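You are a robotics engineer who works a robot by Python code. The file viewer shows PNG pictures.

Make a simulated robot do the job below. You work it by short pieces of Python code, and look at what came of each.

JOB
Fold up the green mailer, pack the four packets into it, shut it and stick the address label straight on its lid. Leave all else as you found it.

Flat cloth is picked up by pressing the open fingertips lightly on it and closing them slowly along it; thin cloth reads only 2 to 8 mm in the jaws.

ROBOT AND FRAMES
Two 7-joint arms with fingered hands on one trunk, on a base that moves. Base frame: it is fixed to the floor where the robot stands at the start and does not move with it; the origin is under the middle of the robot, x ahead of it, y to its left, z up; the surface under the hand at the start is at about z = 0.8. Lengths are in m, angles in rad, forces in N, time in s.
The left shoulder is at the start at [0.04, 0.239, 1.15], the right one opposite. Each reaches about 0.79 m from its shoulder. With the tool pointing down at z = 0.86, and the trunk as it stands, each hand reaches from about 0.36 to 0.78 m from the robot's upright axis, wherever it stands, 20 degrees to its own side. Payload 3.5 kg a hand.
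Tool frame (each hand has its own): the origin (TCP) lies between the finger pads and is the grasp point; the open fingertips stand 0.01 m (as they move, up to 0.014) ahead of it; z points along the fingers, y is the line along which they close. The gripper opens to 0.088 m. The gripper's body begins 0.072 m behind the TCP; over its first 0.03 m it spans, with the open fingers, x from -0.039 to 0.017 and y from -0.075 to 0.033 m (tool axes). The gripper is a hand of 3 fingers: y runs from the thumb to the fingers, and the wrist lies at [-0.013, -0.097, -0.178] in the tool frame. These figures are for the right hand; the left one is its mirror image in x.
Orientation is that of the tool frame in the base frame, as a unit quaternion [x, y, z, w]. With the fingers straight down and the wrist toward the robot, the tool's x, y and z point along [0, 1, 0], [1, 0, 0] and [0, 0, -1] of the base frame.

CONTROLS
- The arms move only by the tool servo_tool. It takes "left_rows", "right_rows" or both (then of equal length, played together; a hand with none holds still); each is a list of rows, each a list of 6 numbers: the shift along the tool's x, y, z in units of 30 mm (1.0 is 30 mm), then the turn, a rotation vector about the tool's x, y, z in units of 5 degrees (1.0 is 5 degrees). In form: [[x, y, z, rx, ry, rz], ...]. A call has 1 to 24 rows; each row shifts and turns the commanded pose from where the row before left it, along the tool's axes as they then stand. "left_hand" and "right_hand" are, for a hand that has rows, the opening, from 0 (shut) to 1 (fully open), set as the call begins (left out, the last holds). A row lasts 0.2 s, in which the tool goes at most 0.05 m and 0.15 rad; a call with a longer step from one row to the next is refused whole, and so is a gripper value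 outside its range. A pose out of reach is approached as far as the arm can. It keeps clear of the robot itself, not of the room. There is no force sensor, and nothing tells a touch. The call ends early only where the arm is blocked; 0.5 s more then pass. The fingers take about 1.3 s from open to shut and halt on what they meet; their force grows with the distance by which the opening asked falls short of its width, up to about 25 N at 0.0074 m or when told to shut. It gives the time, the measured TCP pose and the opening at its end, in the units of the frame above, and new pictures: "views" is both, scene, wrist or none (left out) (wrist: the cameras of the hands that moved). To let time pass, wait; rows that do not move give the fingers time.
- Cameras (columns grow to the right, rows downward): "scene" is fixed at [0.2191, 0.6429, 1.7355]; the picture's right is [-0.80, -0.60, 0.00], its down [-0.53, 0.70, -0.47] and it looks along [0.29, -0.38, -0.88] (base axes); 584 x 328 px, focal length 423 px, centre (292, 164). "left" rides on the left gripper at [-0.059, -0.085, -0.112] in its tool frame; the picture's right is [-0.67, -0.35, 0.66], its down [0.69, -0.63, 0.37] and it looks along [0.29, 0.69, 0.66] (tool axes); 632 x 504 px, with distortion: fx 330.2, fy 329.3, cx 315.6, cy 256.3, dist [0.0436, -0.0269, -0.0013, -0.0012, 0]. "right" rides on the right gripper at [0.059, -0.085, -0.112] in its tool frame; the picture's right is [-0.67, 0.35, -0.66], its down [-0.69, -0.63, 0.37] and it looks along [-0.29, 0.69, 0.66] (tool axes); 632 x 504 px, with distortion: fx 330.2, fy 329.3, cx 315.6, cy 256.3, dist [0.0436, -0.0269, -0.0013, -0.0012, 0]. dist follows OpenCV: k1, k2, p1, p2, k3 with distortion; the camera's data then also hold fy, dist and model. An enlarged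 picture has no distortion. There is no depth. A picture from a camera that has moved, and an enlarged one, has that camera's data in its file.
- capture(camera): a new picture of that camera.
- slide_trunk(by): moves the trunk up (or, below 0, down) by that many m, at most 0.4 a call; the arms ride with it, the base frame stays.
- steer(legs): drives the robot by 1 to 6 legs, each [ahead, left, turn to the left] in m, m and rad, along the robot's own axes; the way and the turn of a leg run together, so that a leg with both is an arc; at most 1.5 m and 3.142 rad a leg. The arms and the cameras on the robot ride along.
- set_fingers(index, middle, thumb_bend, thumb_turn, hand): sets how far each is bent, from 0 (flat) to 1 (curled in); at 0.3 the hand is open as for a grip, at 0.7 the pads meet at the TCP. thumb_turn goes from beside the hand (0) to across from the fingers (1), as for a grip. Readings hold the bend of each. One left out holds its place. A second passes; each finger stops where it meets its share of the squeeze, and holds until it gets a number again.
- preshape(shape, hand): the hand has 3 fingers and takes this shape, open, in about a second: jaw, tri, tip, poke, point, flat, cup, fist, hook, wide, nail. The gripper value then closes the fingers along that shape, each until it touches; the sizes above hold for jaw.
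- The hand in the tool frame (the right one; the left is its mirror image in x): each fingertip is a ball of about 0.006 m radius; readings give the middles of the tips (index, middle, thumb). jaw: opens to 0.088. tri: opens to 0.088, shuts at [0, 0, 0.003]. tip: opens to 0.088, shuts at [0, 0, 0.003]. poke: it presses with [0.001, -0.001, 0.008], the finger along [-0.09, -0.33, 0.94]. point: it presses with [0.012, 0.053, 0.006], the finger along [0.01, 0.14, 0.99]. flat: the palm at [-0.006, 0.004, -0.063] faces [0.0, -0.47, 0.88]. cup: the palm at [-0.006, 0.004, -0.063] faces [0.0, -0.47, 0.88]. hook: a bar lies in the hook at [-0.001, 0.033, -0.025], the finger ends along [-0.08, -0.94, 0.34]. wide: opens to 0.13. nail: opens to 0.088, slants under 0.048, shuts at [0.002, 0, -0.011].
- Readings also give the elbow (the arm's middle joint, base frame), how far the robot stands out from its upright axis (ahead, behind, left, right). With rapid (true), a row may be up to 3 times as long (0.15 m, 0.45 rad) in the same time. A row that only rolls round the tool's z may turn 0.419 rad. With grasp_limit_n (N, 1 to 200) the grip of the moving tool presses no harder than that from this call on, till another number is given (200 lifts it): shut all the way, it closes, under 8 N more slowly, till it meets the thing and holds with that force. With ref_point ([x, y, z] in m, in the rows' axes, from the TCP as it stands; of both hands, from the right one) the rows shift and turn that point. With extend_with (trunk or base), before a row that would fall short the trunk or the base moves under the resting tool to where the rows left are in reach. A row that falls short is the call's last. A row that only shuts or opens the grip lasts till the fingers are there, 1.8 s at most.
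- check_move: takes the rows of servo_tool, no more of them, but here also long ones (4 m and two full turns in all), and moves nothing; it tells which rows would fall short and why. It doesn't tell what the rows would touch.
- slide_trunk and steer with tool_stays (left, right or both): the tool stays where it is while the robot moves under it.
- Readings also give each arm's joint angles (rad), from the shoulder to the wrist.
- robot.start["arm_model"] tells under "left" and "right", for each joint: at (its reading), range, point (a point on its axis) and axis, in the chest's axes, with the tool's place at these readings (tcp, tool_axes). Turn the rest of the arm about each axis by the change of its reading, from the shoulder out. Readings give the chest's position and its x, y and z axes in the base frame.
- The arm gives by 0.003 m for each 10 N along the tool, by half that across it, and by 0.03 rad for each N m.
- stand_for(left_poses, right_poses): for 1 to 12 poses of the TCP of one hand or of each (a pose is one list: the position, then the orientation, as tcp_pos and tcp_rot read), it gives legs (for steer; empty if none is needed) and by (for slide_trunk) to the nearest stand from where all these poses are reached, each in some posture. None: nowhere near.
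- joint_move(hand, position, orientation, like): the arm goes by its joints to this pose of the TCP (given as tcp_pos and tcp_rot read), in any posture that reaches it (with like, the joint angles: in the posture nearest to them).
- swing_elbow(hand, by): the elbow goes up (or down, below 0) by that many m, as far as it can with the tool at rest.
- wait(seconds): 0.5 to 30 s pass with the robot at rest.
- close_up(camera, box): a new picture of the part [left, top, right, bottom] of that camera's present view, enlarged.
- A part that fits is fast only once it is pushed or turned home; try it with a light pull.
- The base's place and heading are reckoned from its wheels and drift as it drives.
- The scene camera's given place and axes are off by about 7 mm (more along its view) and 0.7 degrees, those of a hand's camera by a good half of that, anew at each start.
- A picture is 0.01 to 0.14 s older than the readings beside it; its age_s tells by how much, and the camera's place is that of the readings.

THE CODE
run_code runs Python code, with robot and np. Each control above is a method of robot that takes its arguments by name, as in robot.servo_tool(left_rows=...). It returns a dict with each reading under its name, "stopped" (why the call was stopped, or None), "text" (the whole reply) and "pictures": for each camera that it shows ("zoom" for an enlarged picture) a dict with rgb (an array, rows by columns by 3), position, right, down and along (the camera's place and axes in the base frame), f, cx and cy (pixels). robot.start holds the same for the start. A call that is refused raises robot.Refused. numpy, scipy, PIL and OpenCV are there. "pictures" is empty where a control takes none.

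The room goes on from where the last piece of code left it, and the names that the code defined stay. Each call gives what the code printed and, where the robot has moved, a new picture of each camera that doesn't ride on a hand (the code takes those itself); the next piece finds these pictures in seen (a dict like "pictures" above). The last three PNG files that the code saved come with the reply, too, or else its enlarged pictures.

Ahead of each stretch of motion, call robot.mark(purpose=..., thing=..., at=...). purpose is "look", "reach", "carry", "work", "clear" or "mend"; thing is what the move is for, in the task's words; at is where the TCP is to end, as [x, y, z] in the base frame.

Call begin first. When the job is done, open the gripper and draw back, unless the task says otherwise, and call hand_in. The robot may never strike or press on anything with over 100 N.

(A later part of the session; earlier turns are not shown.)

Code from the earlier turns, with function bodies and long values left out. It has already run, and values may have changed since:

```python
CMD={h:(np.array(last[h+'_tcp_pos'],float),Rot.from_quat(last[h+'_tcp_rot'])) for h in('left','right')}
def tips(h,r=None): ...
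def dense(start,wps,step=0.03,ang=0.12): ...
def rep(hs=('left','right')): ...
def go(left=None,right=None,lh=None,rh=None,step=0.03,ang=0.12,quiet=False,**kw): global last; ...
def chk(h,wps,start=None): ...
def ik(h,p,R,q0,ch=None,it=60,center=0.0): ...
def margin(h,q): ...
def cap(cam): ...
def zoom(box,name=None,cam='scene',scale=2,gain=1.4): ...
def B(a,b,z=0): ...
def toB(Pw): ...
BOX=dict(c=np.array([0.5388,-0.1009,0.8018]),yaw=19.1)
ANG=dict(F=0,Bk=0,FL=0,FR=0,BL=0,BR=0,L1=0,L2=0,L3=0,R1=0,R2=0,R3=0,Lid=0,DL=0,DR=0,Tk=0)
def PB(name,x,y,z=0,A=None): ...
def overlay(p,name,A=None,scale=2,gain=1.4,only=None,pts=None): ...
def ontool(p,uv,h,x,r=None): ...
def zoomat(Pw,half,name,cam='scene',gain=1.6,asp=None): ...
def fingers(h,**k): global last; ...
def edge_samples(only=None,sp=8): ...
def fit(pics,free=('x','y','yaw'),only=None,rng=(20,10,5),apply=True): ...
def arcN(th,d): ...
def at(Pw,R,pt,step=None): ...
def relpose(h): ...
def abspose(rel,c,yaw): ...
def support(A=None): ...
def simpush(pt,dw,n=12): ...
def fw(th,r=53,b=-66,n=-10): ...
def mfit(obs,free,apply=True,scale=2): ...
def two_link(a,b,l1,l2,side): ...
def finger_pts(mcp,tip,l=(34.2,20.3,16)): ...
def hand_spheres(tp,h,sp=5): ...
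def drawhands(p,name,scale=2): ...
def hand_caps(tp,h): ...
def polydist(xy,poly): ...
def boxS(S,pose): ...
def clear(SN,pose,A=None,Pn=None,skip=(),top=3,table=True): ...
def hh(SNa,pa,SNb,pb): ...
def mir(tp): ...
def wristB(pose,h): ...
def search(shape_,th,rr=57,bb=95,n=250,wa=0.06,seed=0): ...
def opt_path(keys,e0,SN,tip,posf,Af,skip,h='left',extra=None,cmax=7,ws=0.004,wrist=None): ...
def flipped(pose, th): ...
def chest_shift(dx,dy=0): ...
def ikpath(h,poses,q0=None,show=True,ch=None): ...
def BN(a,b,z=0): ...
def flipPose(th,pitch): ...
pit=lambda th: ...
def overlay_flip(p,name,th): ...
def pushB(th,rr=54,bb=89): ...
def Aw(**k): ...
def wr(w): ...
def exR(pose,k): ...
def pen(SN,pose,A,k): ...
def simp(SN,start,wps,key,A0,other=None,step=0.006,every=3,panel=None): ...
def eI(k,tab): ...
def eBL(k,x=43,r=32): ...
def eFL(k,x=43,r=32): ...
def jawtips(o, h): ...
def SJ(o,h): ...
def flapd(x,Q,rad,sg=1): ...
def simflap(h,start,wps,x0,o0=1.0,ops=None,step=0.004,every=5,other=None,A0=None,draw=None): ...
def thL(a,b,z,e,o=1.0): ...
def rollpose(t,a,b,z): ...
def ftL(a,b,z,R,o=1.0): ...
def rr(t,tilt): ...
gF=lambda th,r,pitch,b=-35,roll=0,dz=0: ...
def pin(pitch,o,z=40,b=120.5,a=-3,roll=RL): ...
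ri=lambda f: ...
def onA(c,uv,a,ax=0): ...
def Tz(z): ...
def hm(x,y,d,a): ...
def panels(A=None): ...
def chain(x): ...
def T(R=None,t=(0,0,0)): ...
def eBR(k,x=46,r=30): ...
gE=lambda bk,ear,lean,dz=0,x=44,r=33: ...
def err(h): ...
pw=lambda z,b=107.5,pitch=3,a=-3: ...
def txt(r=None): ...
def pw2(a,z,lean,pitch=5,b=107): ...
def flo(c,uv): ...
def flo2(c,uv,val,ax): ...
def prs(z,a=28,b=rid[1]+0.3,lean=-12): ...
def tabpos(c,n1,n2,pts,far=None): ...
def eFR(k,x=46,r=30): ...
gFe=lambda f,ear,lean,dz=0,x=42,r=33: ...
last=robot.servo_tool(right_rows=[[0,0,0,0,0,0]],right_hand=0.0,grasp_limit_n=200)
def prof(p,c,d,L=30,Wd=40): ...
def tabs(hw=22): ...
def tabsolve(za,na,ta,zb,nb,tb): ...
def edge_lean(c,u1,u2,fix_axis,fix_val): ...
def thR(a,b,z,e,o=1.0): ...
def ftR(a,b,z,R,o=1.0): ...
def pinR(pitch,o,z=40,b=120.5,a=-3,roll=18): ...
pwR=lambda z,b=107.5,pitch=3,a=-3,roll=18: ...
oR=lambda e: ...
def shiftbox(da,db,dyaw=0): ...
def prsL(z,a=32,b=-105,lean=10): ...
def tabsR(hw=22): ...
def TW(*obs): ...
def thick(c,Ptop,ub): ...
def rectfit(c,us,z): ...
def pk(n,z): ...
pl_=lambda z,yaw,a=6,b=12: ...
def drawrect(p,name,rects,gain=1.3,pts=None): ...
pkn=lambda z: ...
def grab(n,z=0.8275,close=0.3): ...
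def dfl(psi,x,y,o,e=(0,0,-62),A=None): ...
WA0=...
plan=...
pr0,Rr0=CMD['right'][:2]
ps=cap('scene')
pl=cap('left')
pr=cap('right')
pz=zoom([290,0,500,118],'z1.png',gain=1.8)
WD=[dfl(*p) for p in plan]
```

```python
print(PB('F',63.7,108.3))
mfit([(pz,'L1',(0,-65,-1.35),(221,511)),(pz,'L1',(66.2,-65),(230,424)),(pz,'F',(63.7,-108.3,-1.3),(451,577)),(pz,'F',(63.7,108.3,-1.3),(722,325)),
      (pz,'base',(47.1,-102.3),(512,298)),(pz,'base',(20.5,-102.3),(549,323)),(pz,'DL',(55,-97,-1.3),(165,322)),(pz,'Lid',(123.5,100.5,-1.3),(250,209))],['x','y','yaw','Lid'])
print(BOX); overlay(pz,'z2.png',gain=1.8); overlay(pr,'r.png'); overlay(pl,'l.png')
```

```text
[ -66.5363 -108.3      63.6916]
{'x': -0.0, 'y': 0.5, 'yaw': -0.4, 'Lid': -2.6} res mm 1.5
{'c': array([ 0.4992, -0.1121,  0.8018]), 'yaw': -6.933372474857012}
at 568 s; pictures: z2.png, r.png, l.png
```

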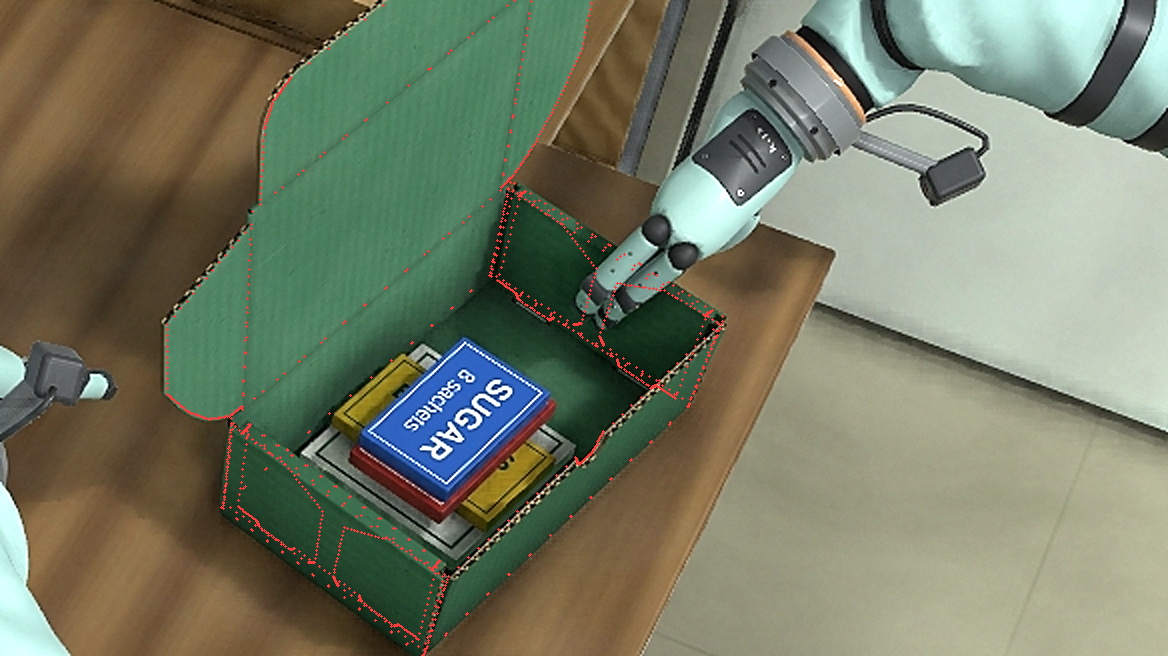

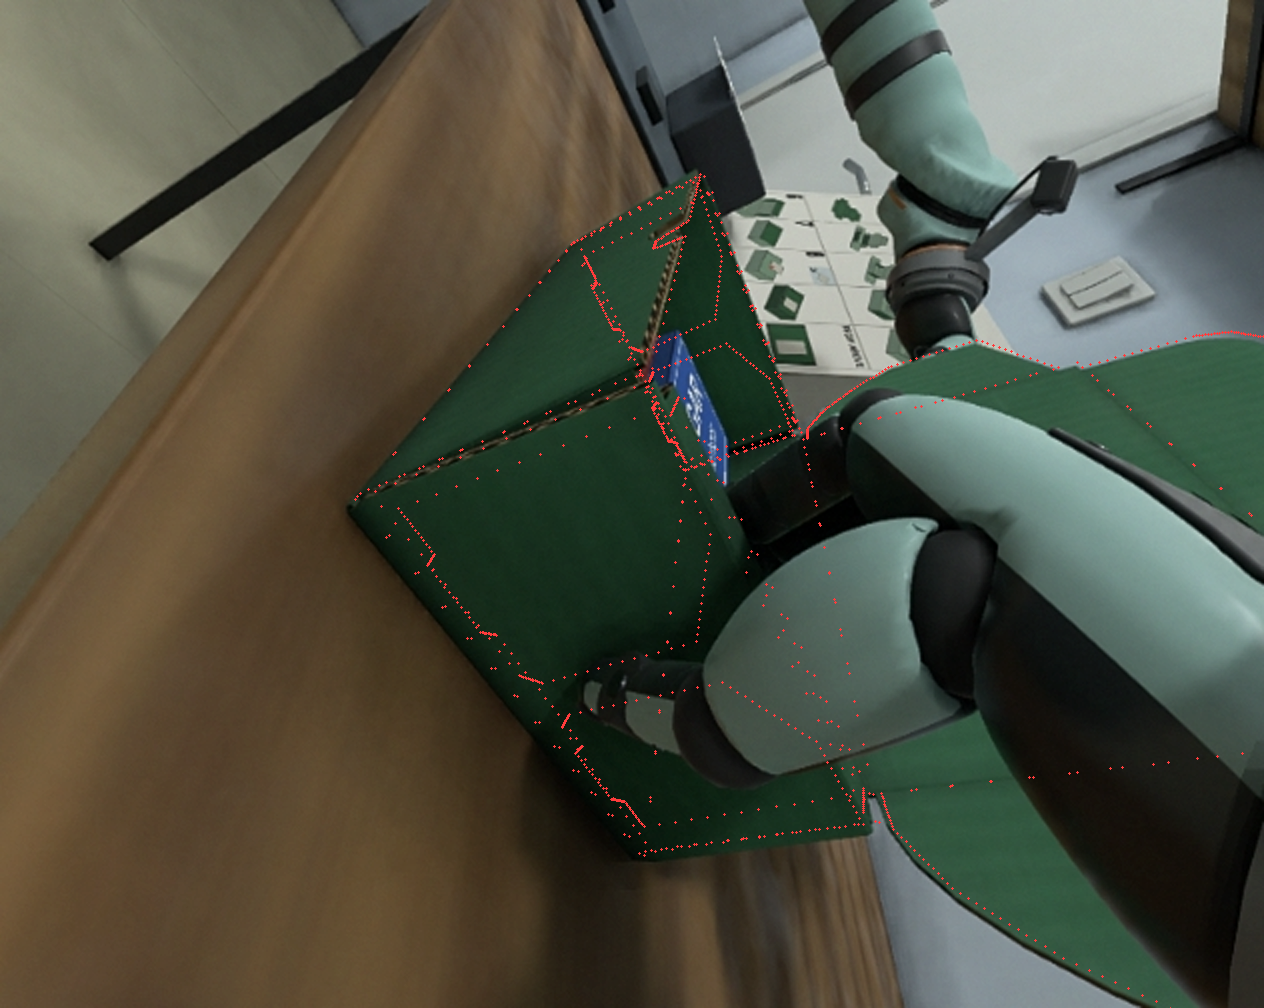

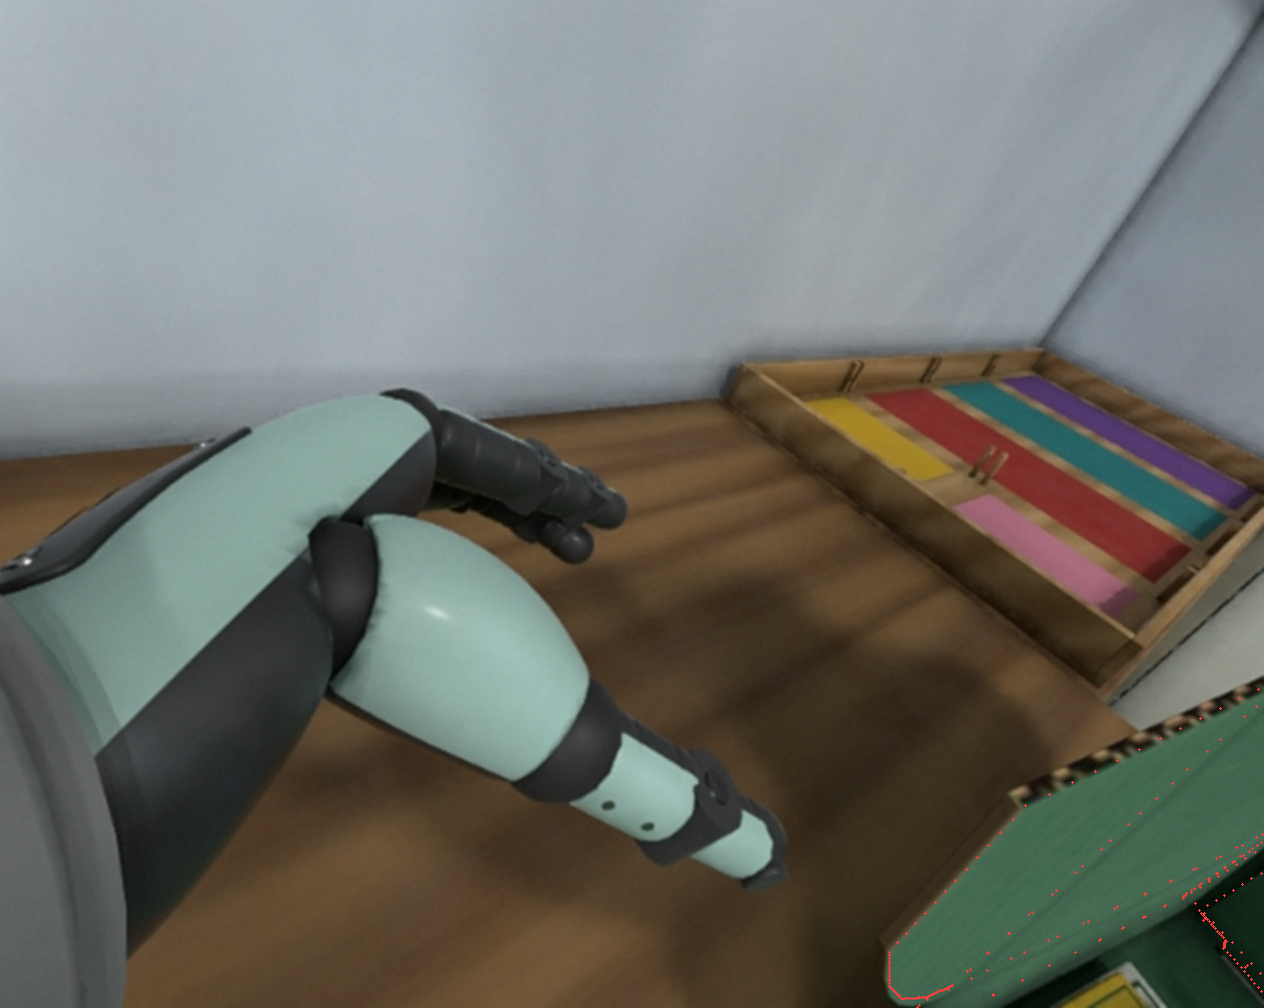

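```python
W1=[dfl(-8,44,62,.9)]+[dfl(p,x,61,.9)[:2]+(0.009,) for p,x in [(5,44),(25,44),(50,42),(75,39)]]
robot.mark(purpose='work',thing="green mailer's left lid flap",at=[float(v) for v in W1[-1][0]])
go(left=W1,step=0.018)
print(toB(tips('left')).round(1))
pz=zoom([290,0,500,118],gain=1.8); overlay(pz,'z2.png',Aw(DL=75),gain=1.8)
pl=cap('left'); overlay(pl,'l.png',Aw(DL=75))
pr=cap('right'); overlay(pr,'r.png',Aw(DL=75))
```

```text
left tcp [0.5956 0.0007 0.9328] err mm [0.2 1.6 0.5] ang [ 0.3 -0.2  0. ] w 0.0827 bend [0.33, 0.34, 0.07, 0.98]
[[127.3 117.5 133.2]
 [127.7 125.8 121.8]
 [ 34.8 121.4 130.6]]
at 570 s; pictures: scene, z2.png, l.png, r.png
```

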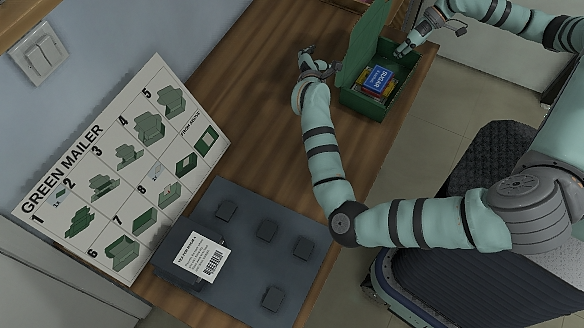

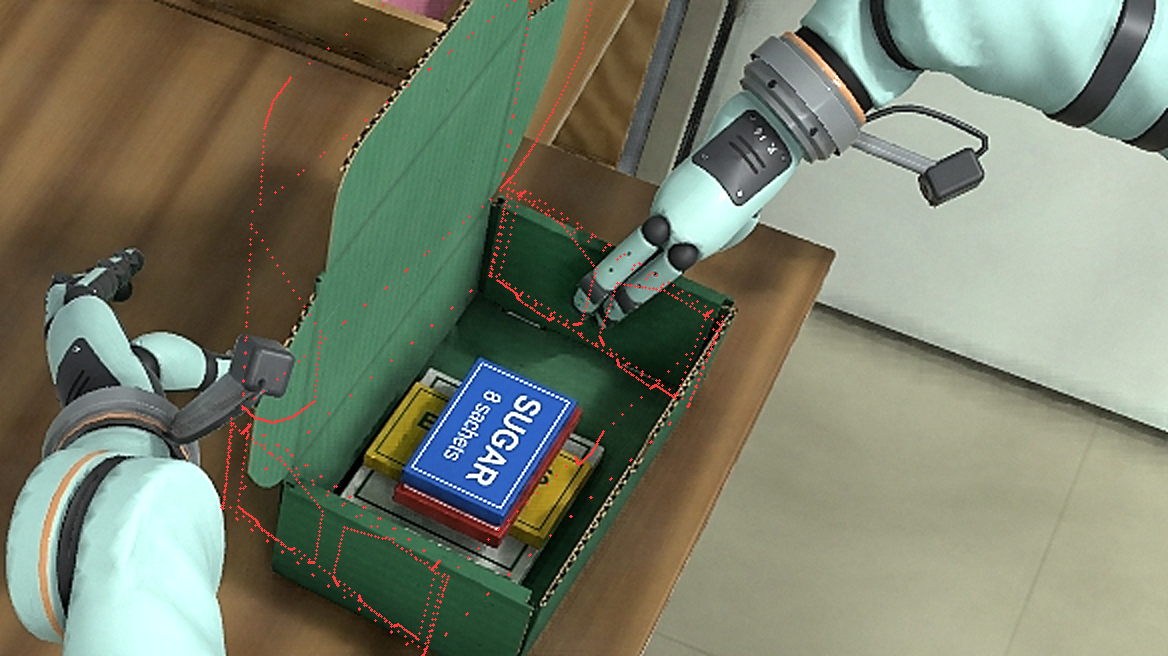

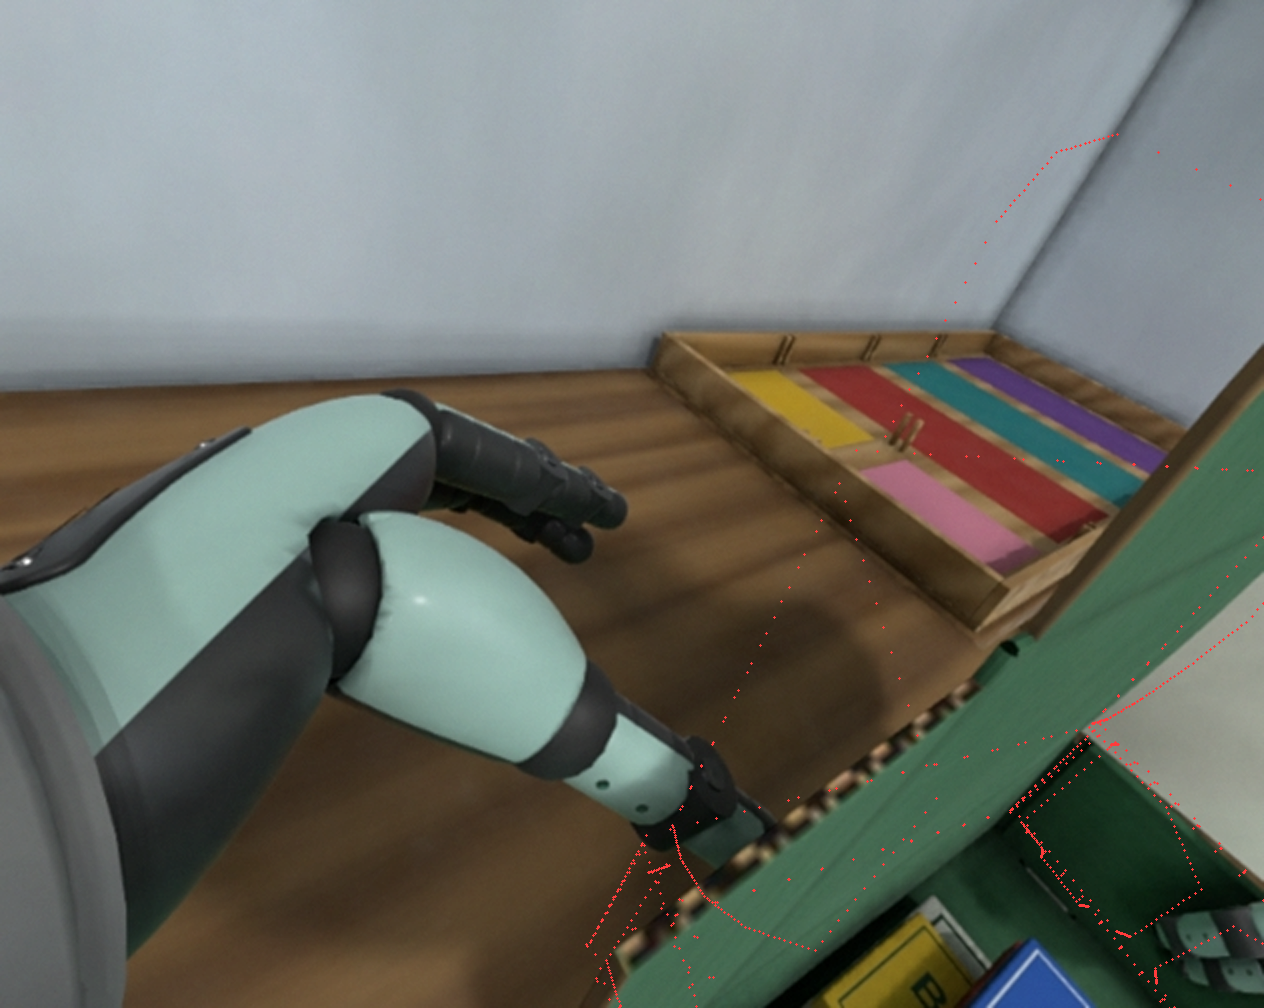

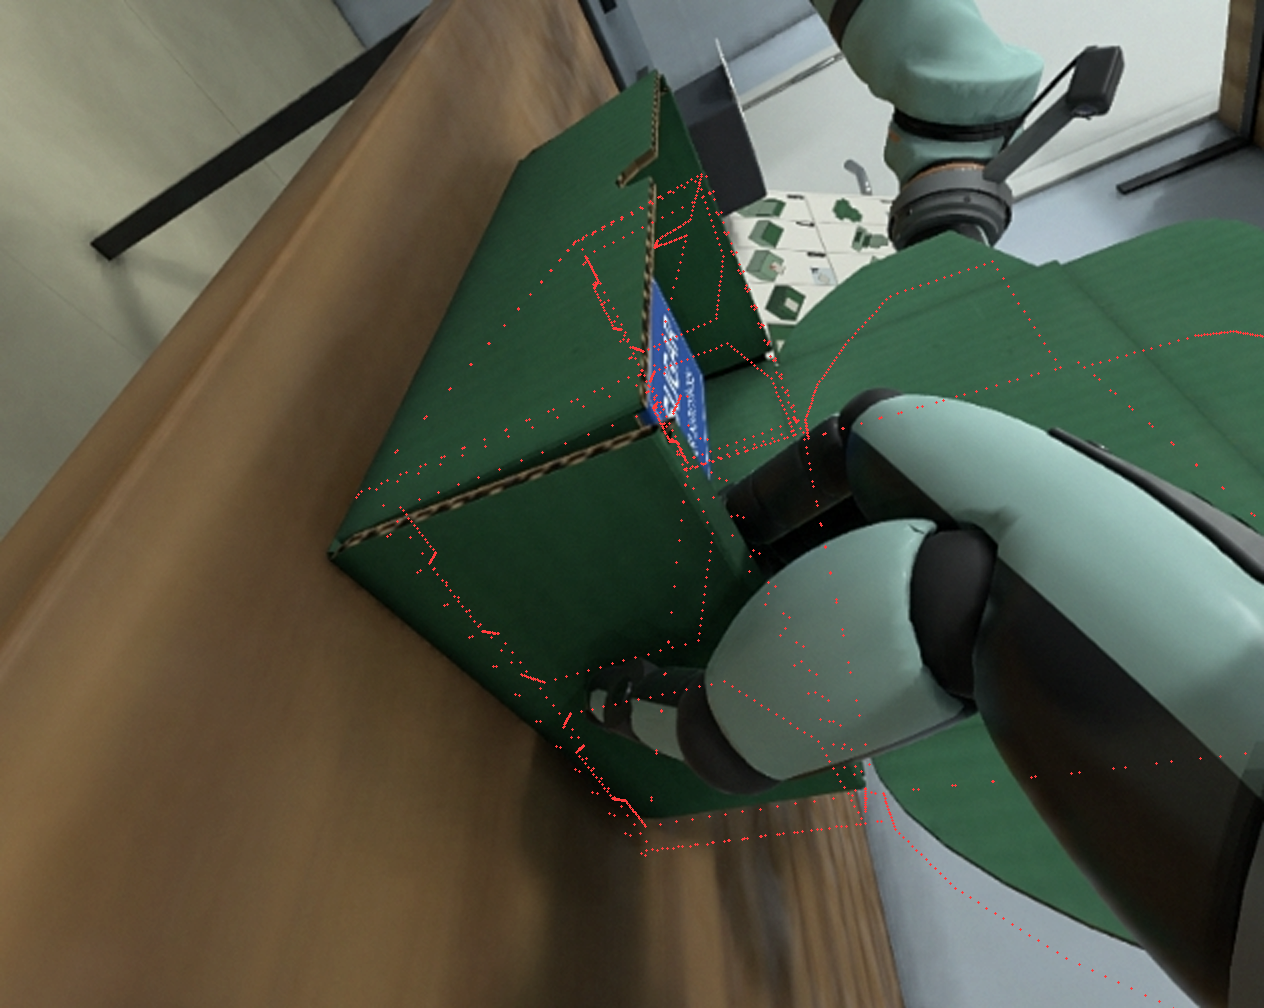

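```python
rep()
pz=zoom([300,0,510,125],'z1.png',gain=1.8)
```

```text
left tcp [0.5956 0.0007 0.9328] err mm [0.2 1.6 0.5] ang [ 0.3 -0.2  0. ] w 0.0827 bend [0.33, 0.34, 0.07, 0.98]
right tcp [ 0.4778 -0.2192  0.8334] err mm [1.3 0.9 2. ] ang [0.  0.1 0. ] w 0.0077 bend [0.71, 0.68, 0.66, 1.0]
at 570 s; pictures: z1.png
```

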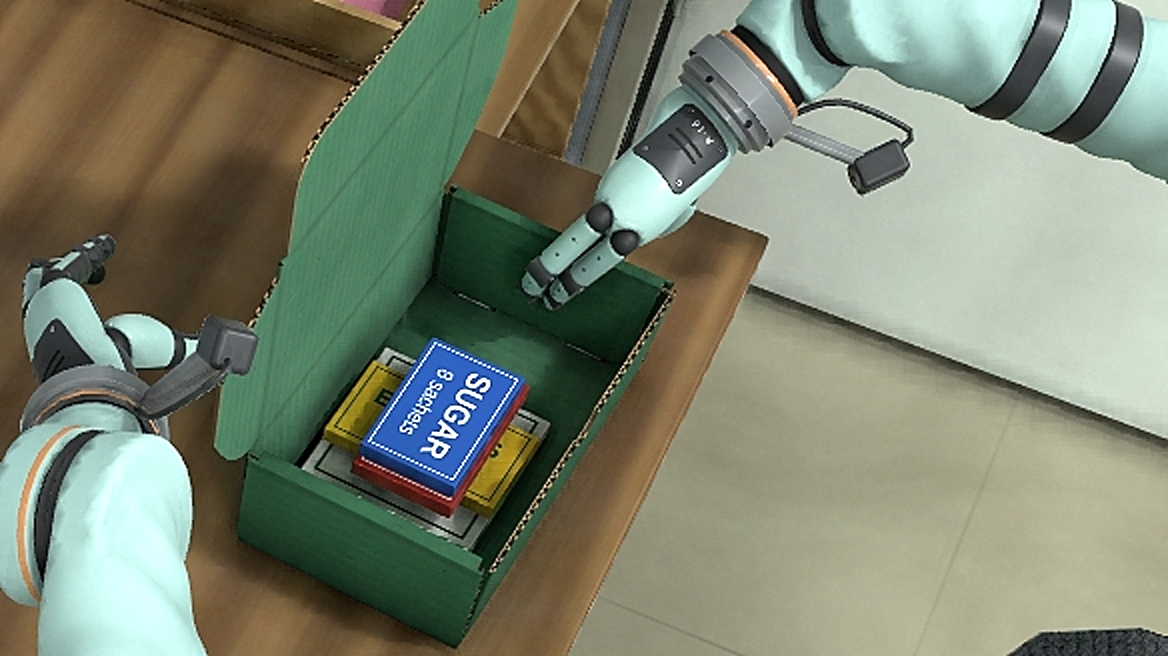

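```python
obs=[(pz,'L1',(0,-65,-1.35),(238,539)),(pz,'L1',(0,65,-1.35),(456,647)),(pz,'L1',(66.2,-65),(247,457)),(pz,'F',(63.7,-108.3,-1.3),(489,572)),(pz,'F',(63.7,108.3,-1.3),(672,291)),
      (pz,'base',(47.1,-102.3),(456,292)),(pz,'base',(20.5,-102.3),(495,311)),(pz,'Lid',(123.5,100.5,-1.3),(282,262)),(pr,'DL',(55,-97,0),(946,233)),(pr,'Lid',(123.5,100.5,0),(1057,261)),(pl,'DL',(55,-97,0),(640,985))]
mfit(obs,['x','y','yaw','Lid','DL'])
print(BOX); overlay(pz,'z2.png',gain=1.8); overlay(pr,'r.png'); overlay(pl,'l.png')
print(toB(tips('left')).round(1),toB(tips('right')).round(1))
```

```text
{'x': -20.1, 'y': 1.3, 'yaw': 10.9, 'Lid': 0.7, 'DL': 3.6} res mm 2.3
{'c': array([ 0.4791, -0.1107,  0.8018]), 'yaw': 3.9556076363160555}
[[167.2  88.6 133.2]
 [169.1  96.7 121.8]
 [ 77.1 109.9 130.6]] [[  -8.3 -100.1   31.2]
 [   2.8 -100.6   34.4]
 [  -5.8 -117.3   29.5]]
at 570 s; pictures: z2.png, r.png, l.png
```

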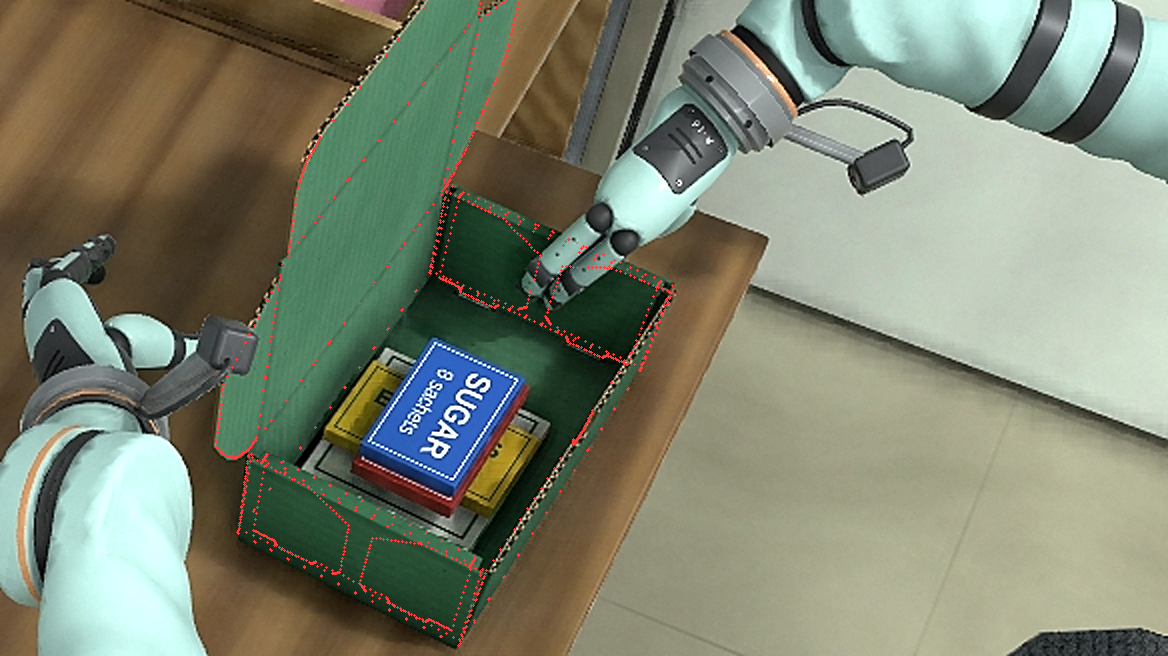

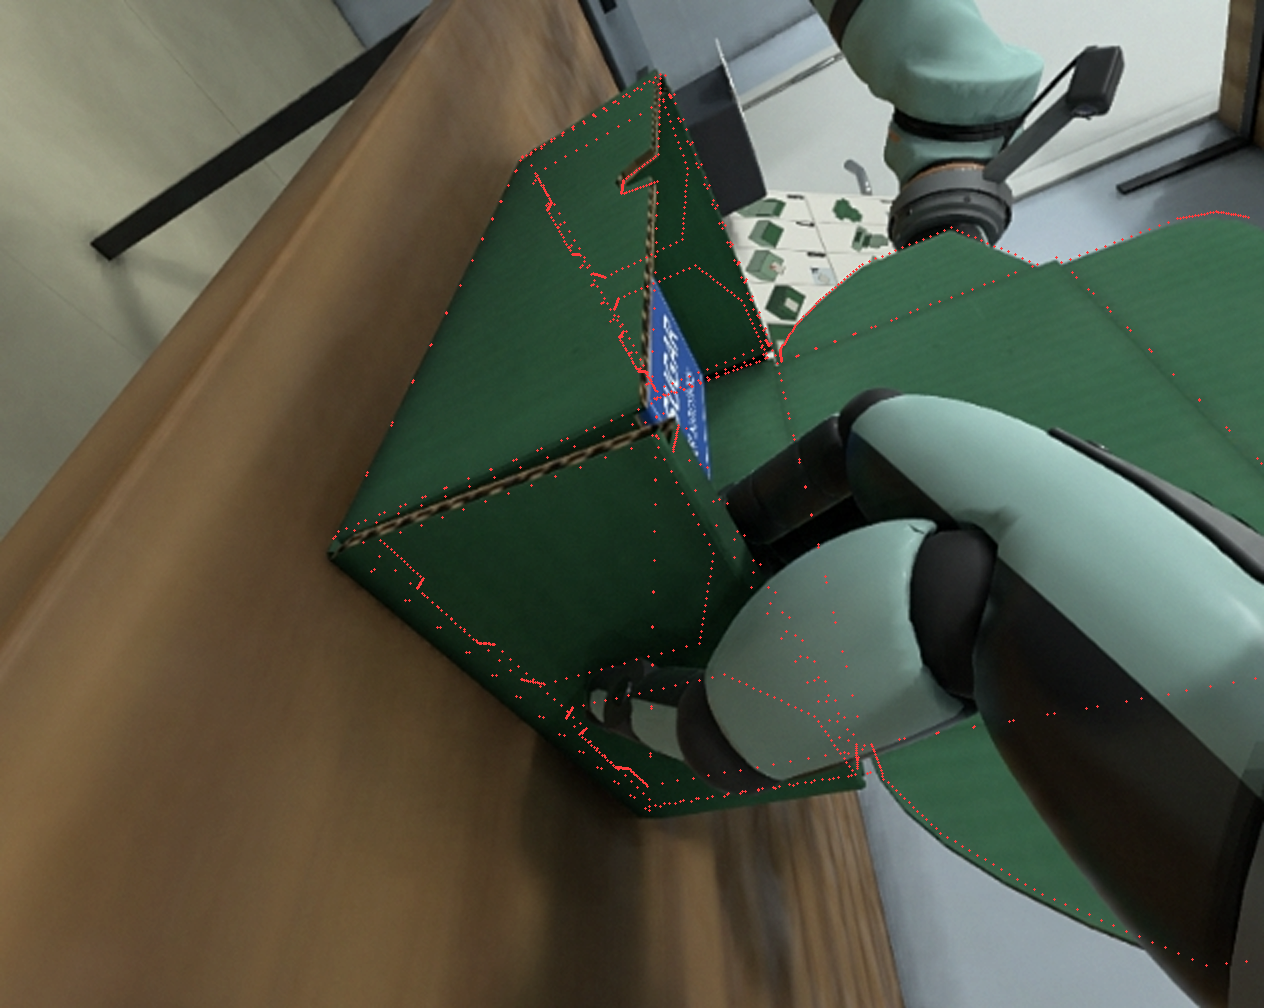

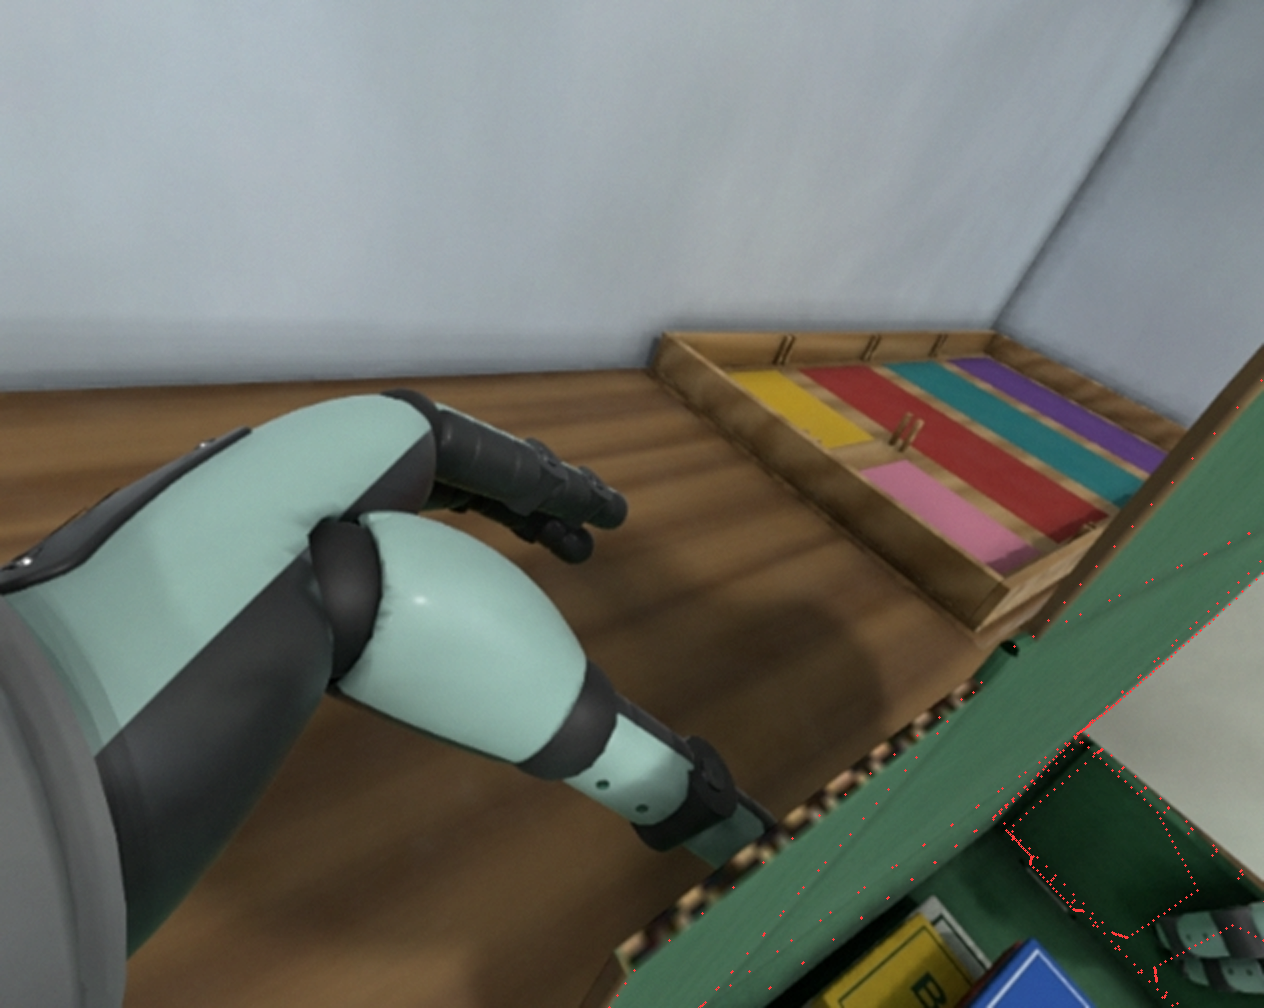

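```python
print(hand_caps(jawtips(0.5,'left'),'left'))
print(jawtips(0.5,'left'),jawtips(0.3,'left'))
A0=Aw(Lid=0,DL=0,DR=0)
def flp(h,psi,x,y,e,o,lid=0.0,n=-9.7):
    A=Aw(Lid=lid,DL=psi,DR=psi); q=PB('DL',x,-y,n,A)
    return (thL if h=='left' else thR)(q[0],q[1],q[2],e,o)[:2],A
def rpt(h,psi,x,y,e,o,lid=0.0,n=-9.7):
    w,A=flp(h,psi,x,y,e,o,lid,n); SN=SJ(o,h)
    tp=toB(w[0]+w[1].apply(jawtips(o,h)))
    wr=w[0]+w[1].apply([0.013 if h=='left' else -0.013,-0.097,-0.178])
    fl='DL' if h=='left' else 'DR'
    print(h[0],psi,e,'tips',tp.round().tolist(),'wr',wr.round(3),clear(SN,w,A,top=3),clear(SN,w,A,skip=[('th',fl)],top=1))
    return w
for e in [(-110,30,15),(-105,30,25),(-100,35,25),(-100,25,20)]:
    rpt('left',0,44,76,e,0.5)
for e in [(-110,30,15),(-105,30,25),(-100,35,25)]:
    w=rpt('right',0,44,76,e,0.5); 
```

```text
[('idx1', array([ -3. ,  22. , -60.5]), array([ -4.15  ,  37.9924, -29.3674]), 8), ('idx2', array([ -4.15  ,  37.9924, -29.3674]), array([-4.794 , 35.7889, -8.4833]), 7), ('idx3', array([-4.794 , 35.7889, -8.4833]), array([-5.3 , 27.95,  5.3 ]), 6), ('mid1', array([ 14.,  23., -62.]), array([ 11.6   ,  35.8372, -29.4392]), 8), ('mid2', array([ 11.6   ,  35.8372, -29.4392]), array([10.256 , 34.2572, -8.4987]), 7), ('mid3', array([10.256 , 34.2572, -8.4987]), array([ 9.2 , 28.15,  6.15]), 6), ('thb', array([ -0., -23., -76.]), array([  0.0778, -24.4164, -54.9678]), 15.5), ('th1', array([  0.1254, -25.2845, -42.0771]), array([  0.221 , -28.2934, -15.8493]), 9.5), ('th2', array([  0.221 , -28.2934, -15.8493]), array([  0.3 , -28.45,   5.15]), 7.3), ('palm', array([ -1.,  12., -71.]), array([   2.,  -35., -110.]), 15), ('palm', array([ 14.,  12., -71.]), array([  17.,  -35., -110.]), 15), ('flange', array([  13.,  -58., -126.]), array([  13.,  -66.,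 -137.]), 32), ('wrist', array([  13.,  -72., -145.]), array([  13.,  -80., -156.]), 37), ('wrist', array([  13.,  -97., -178.]), array([  13.,  -98., -179.]), 47), ('cam', array([ -61.,  -89., -117.]), array([ -63.,  -96., -123.]), 17), ('stalk', array([ -15.,  -62., -125.]), array([ -55.,  -92., -120.]), 7)]
[[-0.0053  0.028   0.0053]
 [ 0.0092  0.0282  0.0062]
 [ 0.0003 -0.0284  0.0052]] [[-0.0052  0.0192  0.0051]
 [ 0.0091  0.0193  0.0056]
 [ 0.0002 -0.0199  0.005 ]]
l 0 (-110, 30, 15) tips [[57.0, 100.0, 168.0], [71.0, 96.0, 171.0], [79.0, 145.0, 141.0]] wr [0.555 0.192 1.065] [(-6.0, 'mid3', 'Lid'), (-4.8, 'th1', 'DL'), (-2.0, 'mid2', 'Tk')] [(-6.0, 'mid3', 'Lid')]
l 0 (-105, 30, 25) tips [[61.0, 97.0, 167.0], [75.0, 96.0, 172.0], [79.0, 145.0, 141.0]] wr [0.511 0.194 1.057] [(-9.1, 'th1', 'DL'), (-6.7, 'mid2', 'Lid'), (-2.3, 'mid2', 'Tk')] [(-6.7, 'mid2', 'Lid')]
l 0 (-100, 35, 25) tips [[66.0, 98.0, 171.0], [79.0, 99.0, 176.0], [79.0, 145.0, 141.0]] wr [0.499 0.199 1.044] [(-8.3, 'th1', 'DL'), (-3.7, 'mid2', 'Lid'), (0.9, 'mid2', 'Tk')] [(-3.7, 'mid2', 'Lid')]
l 0 (-100, 25, 20) tips [[65.0, 94.0, 163.0], [79.0, 93.0, 167.0], [79.0, 145.0, 141.0]] wr [0.512 0.18  1.074] [(-8.9, 'th1', 'DL'), (-6.3, 'mid2', 'Lid'), (-4.3, 'mid2', 'Tk')] [(-6.3, 'mid2', 'Lid')]
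r 0 (-110, 30, 15) tips [[57.0, -100.0, 168.0], [71.0, -96.0, 171.0], [79.0, -145.0, 141.0]] wr [ 0.596 -0.4    1.065] [(-6.0, 'mid3', 'Lid'), (-4.8, 'th1', 'DR'), (-2.0, 'mid2', 'Tk')] [(-6.0, 'mid3', 'Lid')]
r 0 (-105, 30, 25) tips [[61.0, -97.0, 167.0], [75.0, -96.0, 172.0], [79.0, -145.0, 141.0]] wr [ 0.553 -0.408  1.057] [(-9.1, 'th1', 'DR'), (-6.7, 'mid2', 'Lid'), (-2.3, 'mid2', 'Tk')] [(-6.7, 'mid2', 'Lid')]
r 0 (-100, 35, 25) tips [[66.0, -98.0, 171.0], [79.0, -99.0, 176.0], [79.0, -145.0, 141.0]] wr [ 0.541 -0.415  1.044] [(-8.3, 'th1', 'DR'), (-3.7, 'mid2', 'Lid'), (0.9, 'mid2', 'Tk')] [(-3.7, 'mid2', 'Lid')]
at 570 s; pictures: none, as the robot has not moved
```

```python
from scipy.optimize import brentq
def pdist(SN,pose,Pn,k,pref,side):
    # signed gap of spheres with name prefix to panel k; side=+1: in front (inner), -1: behind
    S,N=SN; Q,_=boxS(S,pose); M,poly=Pn[k]; L=(Q-M[:3,3])@M[:3,:3]
    m=np.zeros(len(N),bool)
    for p_ in pref: m|=np.char.startswith(N,p_)
    pd=polydist(L[m,:2],poly); nn=(L[m,2] if side>0 else -2.7-L[m,2])
    d=np.where(pd>0,np.hypot(pd,np.maximum(nn,0)),nn)-S[m,3]
    i=d.argmin(); return d[i],L[m][i],N[m][i]
def wrench(h,psi,x,y,pitch,roll,o,lid=0.0,gap=0.0,hr=(-150,-20)):
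    fl='DL' if h=='left' else 'DR'; SN=SJ(o,h); A=Aw(Lid=lid,DL=psi,DR=psi); Pn=panels(A)
    def pose(hd):
        n=-9.7
        for _ in range(4):
            w,_A_=flp(h,psi,x,y,(hd,pitch,roll),o,lid,n); d=pdist(SN,w,Pn,fl,['th'],-1)[0]; n+=d
        return w,n
    def f(hd):
        w,n=pose(hd); return min(pdist(SN,w,Pn,'Lid',['idx','mid'],1)[0],pdist(SN,w,Pn,'Tk',['idx','mid'],1)[0],pdist(SN,w,Pn,fl,['idx','mid'],1)[0])-gap
    hs=np.arange(hr[1],hr[0],-10.); v=[f(hs[0])]
    for i in range(1,len(hs)):
        v.append(f(hs[i]))
        if v[-2]<0<=v[-1]:
            hd=brentq(f,hs[i],hs[i-1],xtol=0.2); w,n=pose(hd); return hd,w,n,Pn,SN
    return None
import time; t0=time.time()
qR=np.array(last['right_joint angles'])
for o in (0.5,0.7):
  for pitch in (15,30,45):
    for roll in (0,12,24):
        r=wrench('right',0,47,78,pitch,roll,o,hr=(-160,-80))
        if r is None: print(o,pitch,roll,None); continue
        hd,w,n,Pn,SN=r; a=pdist(SN,w,Pn,'DR',['th'],-1); b=pdist(SN,w,Pn,'Lid',['idx','mid'],1)
        q,e,pts=ik('right',w[0],w[1],qR,center=0.05,it=80)
        print(o,pitch,roll,'hd %.0f n %.0f'%(hd,n),'th',a[1][:2].round(),a[2],'f %.0f'%b[0],b[1][:2].round(),b[2],'ik %.3f m %.2f'%(e,margin('right',q).min()),q.round(2))
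print(time.time()-t0)
```

```text
0.5 15 0 hd -121 n -10 th [52. 98.] th1 f 2 [128. -96.] mid1 ik 0.015 m 0.00 [ 1.54  0.48 -0.54  0.03  2.86 -2.86 -0.88]
0.5 15 12 hd -120 n -14 th [54. 98.] th1 f 0 [ 93. -96.] mid3 ik 0.000 m 0.03 [ 1.19  0.78 -0.57  0.86  2.83 -2.33 -0.99]
0.5 15 24 hd -124 n -18 th [ 57. 100.] th1 f -0 [ 95. -98.] mid3 ik 0.000 m 0.11 [ 1.07  0.8  -0.43  0.99  2.75 -2.21 -1.17]
0.5 30 0 hd -121 n -10 th [47. 78.] th2 f -0 [ 125. -103.] mid2 ik 0.056 m 0.00 [ 1.48  0.49 -0.32  0.03  2.86 -2.86 -0.81]
0.5 30 12 hd -120 n -11 th [58. 96.] th1 f 0 [ 107. -101.] mid3 ik 0.020 m 0.00 [ 1.46  0.54 -0.2   0.03  2.86 -2.86 -0.9 ]
0.5 30 24 hd -123 n -14 th [60. 95.] th1 f 0 [ 108. -103.] mid3 ik 0.012 m 0.00 [ 1.1   0.53  0.16  0.72  2.86 -2.86 -0.63]
0.5 45 0 hd -122 n -10 th [47. 78.] th2 f 3 [ 117. -108.] mid3 ik 0.097 m 0.00 [ 1.42  0.49 -0.07  0.03  2.86 -2.86 -0.71]
0.5 45 12 hd -120 n -10 th [47. 78.] th2 f 3 [ 118. -109.] mid3 ik 0.056 m 0.00 [ 1.39  0.53  0.04  0.03  2.86 -2.86 -0.78]
0.5 45 24 hd -108 n -13 th [62. 92.] th1 f 2 [ 120. -109.] mid3 ik 0.000 m 0.03 [ 0.92  0.64 -0.01  0.86  2.83 -2.2  -0.96]
0.7 15 0 hd -124 n -12 th [49. 99.] th1 f 10 [131. -88.] mid1 ik 0.022 m 0.00 [ 1.55  0.46 -0.55  0.03  2.86 -2.86 -0.9 ]
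0.7 15 12 hd -116 n -16 th [51. 99.] th1 f 1 [ 97. -79.] mid3 ik 0.000 m 0.12 [ 1.14  0.79 -0.52  0.97  2.74 -2.21 -0.96]
0.7 15 24 hd -118 n -21 th [ 53. 101.] th1 f 0 [ 99. -81.] mid3 ik 0.000 m 0.23 [ 1.01  0.81 -0.38  1.11  2.64 -2.06 -1.14]
0.7 30 0 hd -120 n -10 th [47. 78.] th2 f 7 [129. -91.] mid2 ik 0.050 m 0.00 [ 1.48  0.49 -0.3   0.03  2.86 -2.86 -0.79]
0.7 30 12 hd -116 n -14 th [55. 97.] th1 f 1 [115. -86.] mid3 ik 0.012 m 0.00 [ 1.14  0.58 -0.03  0.66  2.86 -2.74 -0.61]
0.7 30 24 hd -118 n -17 th [57. 96.] th1 f -0 [116. -88.] mid3 ik 0.000 m 0.01 [ 1.03  0.71 -0.23  0.88  2.85 -2.3  -1.01]
0.7 45 0 hd -116 n -10 th [47. 78.] th2 f 2 [129. -96.] mid3 ik 0.070 m 0.00 [ 1.42  0.5  -0.01  0.03  2.86 -2.86 -0.65]
0.7 45 12 hd -116 n -10 th [60. 95.] th1 f 3 [130. -97.] mid3 ik 0.036 m 0.00 [ 1.39  0.54  0.08  0.03  2.86 -2.86 -0.75]
0.7 45 24 hd -118 n -13 th [61. 94.] th1 f 3 [132. -99.] mid3 ik 0.019 m 0.00 [ 1.12  0.48  0.36  0.55  2.86 -2.86 -0.56]
8.523651361465454
at 570 s; pictures: none, as the robot has not moved
```

```python
def hook(h,psi,hd,o=0.9,y=78,s=12,lean=-62,pitch=0,lid=None,pre=0.0,xt=None):
    lid=ANG['Lid'] if lid is None else lid
    g=np.radians(max(0,hd-psi)); x=55-s*np.cos(g)+7.3*np.sin(g) if xt is None else xt; n=-(2.7+s*np.sin(g)+7.3*np.cos(g))
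    w,A=flp(h,psi,x,y,(hd,pitch,lean),o,lid,n)
    sg=1 if h=='left' else -1
    return (w[0]+B(0,-sg*pre,0)-B(0,0,0),w[1]),A
sched=[(3.6,55),(12,55),(22,53),(35,44),(50,30),(65,16),(80,4),(95,-8)]
SNl=SJ(0.9,'left'); WH=[]
for psi,hd in sched:
    w,A=hook('left',psi,hd); WH.append(w); Pn=panels(A); a=pdist(SNl,w,Pn,'DL',['th'],-1)
    print(psi,hd,toB(w[0]+w[1].apply(jawtips(0.9,'left')[2])).round(),'gap %.1f'%a[0],a[1].round(),a[2],clear(SNl,w,A,skip=[('th','DL')],top=2))
app=[thL(86,128,136,(-5,0,-62),0.9)[:2],thL(92,152,141,(20,0,-62),0.9)[:2],thL(91,163,143,(45,0,-62),0.9)[:2],thL(87,160,143.5,(55,0,-62),0.9)[:2]]
for i,p in enumerate(dense(CMD['left'][:2],app,0.01,0.08)):
    if i%2==0: print(i,clear(SNl,p,top=2))
print(chk('left',app+WH)['text'])
ikpath('left',app+WH)
WHr=[hook('right',psi,hd)[0] for psi,hd in [(0,63),(20,58),(40,42),(65,16),(95,-10)]]
ikpath('right',WHr)
```

```text
3.6 55 [ 82. 155. 143.] gap 3.4 [ 60. -82. -12.] th2 [(47.9, 'th2', 'Lid'), (68.3, 'palm', 'DL')]
12 55 [ 73. 154. 143.] gap 3.4 [ 58. -82. -13.] th2 [(46.2, 'th2', 'Lid'), (67.2, 'th2', 'Tk')]
22 53 [ 64. 151. 144.] gap 3.4 [ 56. -82. -13.] th2 [(43.5, 'th2', 'Lid'), (65.1, 'th2', 'Tk')]
35 44 [ 53. 144. 144.] gap 1.8 [ 44. -78. -12.] th2 [(38.5, 'th2', 'Lid'), (61.1, 'th2', 'Tk')]
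50 30 [ 42. 136. 144.] gap 0.0 [ 43. -78. -10.] th2 [(36.8, 'th2', 'Lid'), (59.3, 'th2', 'Tk')]
65 16 [ 34. 128. 144.] gap 0.0 [ 43. -78. -10.] th2 [(36.8, 'th2', 'Lid'), (58.6, 'th2', 'Tk')]
80 4 [ 28. 118. 144.] gap 0.0 [ 43. -78. -10.] th2 [(36.8, 'th2', 'Lid'), (47.0, 'idx3', 'DL')]
95 -8 [ 25. 107. 144.] gap 0.0 [ 43. -78. -10.] th2 [(32.9, 'th1', 'Lid'), (41.0, 'idx3', 'DL')]
0 [(3.6, 'th2', 'DL'), (10.2, 'th2', 'Lid')]
2 [(9.4, 'th2', 'DL'), (24.0, 'th2', 'Lid')]
4 [(10.9, 'th2', 'DL'), (31.5, 'th2', 'Lid')]
6 [(13.4, 'th2', 'DL'), (39.6, 'th2', 'Lid')]
8 [(16.8, 'th2', 'DL'), (48.3, 'th2', 'Lid')]
10 [(15.5, 'th2', 'DL'), (50.8, 'th2', 'Lid')]
12 [(15.5, 'th2', 'DL'), (54.1, 'th2', 'Lid')]
14 [(16.9, 'th2', 'DL'), (58.3, 'th2', 'Lid')]
16 [(12.8, 'th2', 'DL'), (55.5, 'th2', 'Lid')]
every row is in reach
left fingertips at the last pose, as now bent (base frame): [[0.588, -0.013, 0.951], [0.589, -0.005, 0.939], [0.496, -0.003, 0.947]]
every row is in reach
left fingertips at the last pose, as now bent (base frame): [[0.588, -0.013, 0.951], [0.589, -0.005, 0.939], [0.496, -0.003, 0.947]]
  q [ 0.86  0.61 -0.62  1.53  1.33 -0.69  1.18] e 0.000 m 0.98 elb [0.28 0.36 0.97]
  q [ 0.64  0.47 -0.41  1.81  0.61 -1.    1.86] e 0.000 m 0.70 elb [0.23 0.34 0.92]
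  q [ 0.5   0.15 -0.32  1.95  0.11 -1.37  2.17] e 0.000 m 0.56 elb [0.19 0.26 0.87]
  q [ 0.47  0.   -0.33  1.95 -0.12 -1.47  2.26] e 0.000 m 0.40 elb [0.18 0.22 0.87]
  q [ 0.45 -0.03 -0.34  1.96 -0.15 -1.47  2.24] e 0.000 m 0.37 elb [0.17 0.21 0.86]
  q [ 0.43 -0.04 -0.34  1.99 -0.16 -1.47  2.23] e 0.000 m 0.36 elb [0.16 0.21 0.86]
  q [ 0.41 -0.04 -0.35  2.02 -0.14 -1.46  2.19] e 0.000 m 0.36 elb [0.16 0.21 0.86]
  q [ 0.4   0.03 -0.34  2.05  0.03 -1.4   2.08] e 0.000 m 0.43 elb [0.16 0.23 0.86]
  q [ 0.43  0.16 -0.33  2.05  0.32 -1.29  1.91] e 0.000 m 0.46 elb [0.17 0.27 0.86]
  q [ 0.5   0.3  -0.34  1.99  0.62 -1.16  1.74] e 0.000 m 0.52 elb [0.19 0.3  0.88]
  q [ 0.59  0.41 -0.4   1.9   0.89 -1.03  1.56] e 0.000 m 0.62 elb [0.22 0.33 0.9 ]
  q [ 0.71  0.5  -0.49  1.77  1.19 -0.91  1.31] e 0.000 m 0.75 elb [0.25 0.35 0.93]
  q [ 0.48 -0.08  0.42  1.97  0.35 -1.25  1.41] e 0.000 m 0.32 elb [ 0.18 -0.22  0.87]
  q [ 0.42 -0.    0.39  2.02  0.5  -1.29  1.41] e 0.000 m 0.40 elb [ 0.16 -0.24  0.86]
  q [ 0.39  0.17  0.36  1.97  0.9  -1.33  1.28] e 0.000 m 0.54 elb [ 0.16 -0.29  0.86]
  q [ 0.45  0.4   0.29  1.75  1.49 -1.4   0.99] e 0.000 m 0.77 elb [ 0.18 -0.35  0.89]
  q [ 0.62  0.5   0.16  1.45  1.95 -1.64  0.75] e 0.000 m 0.90 elb [ 0.23 -0.37  0.93]
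at 570 s; pictures: scene
```

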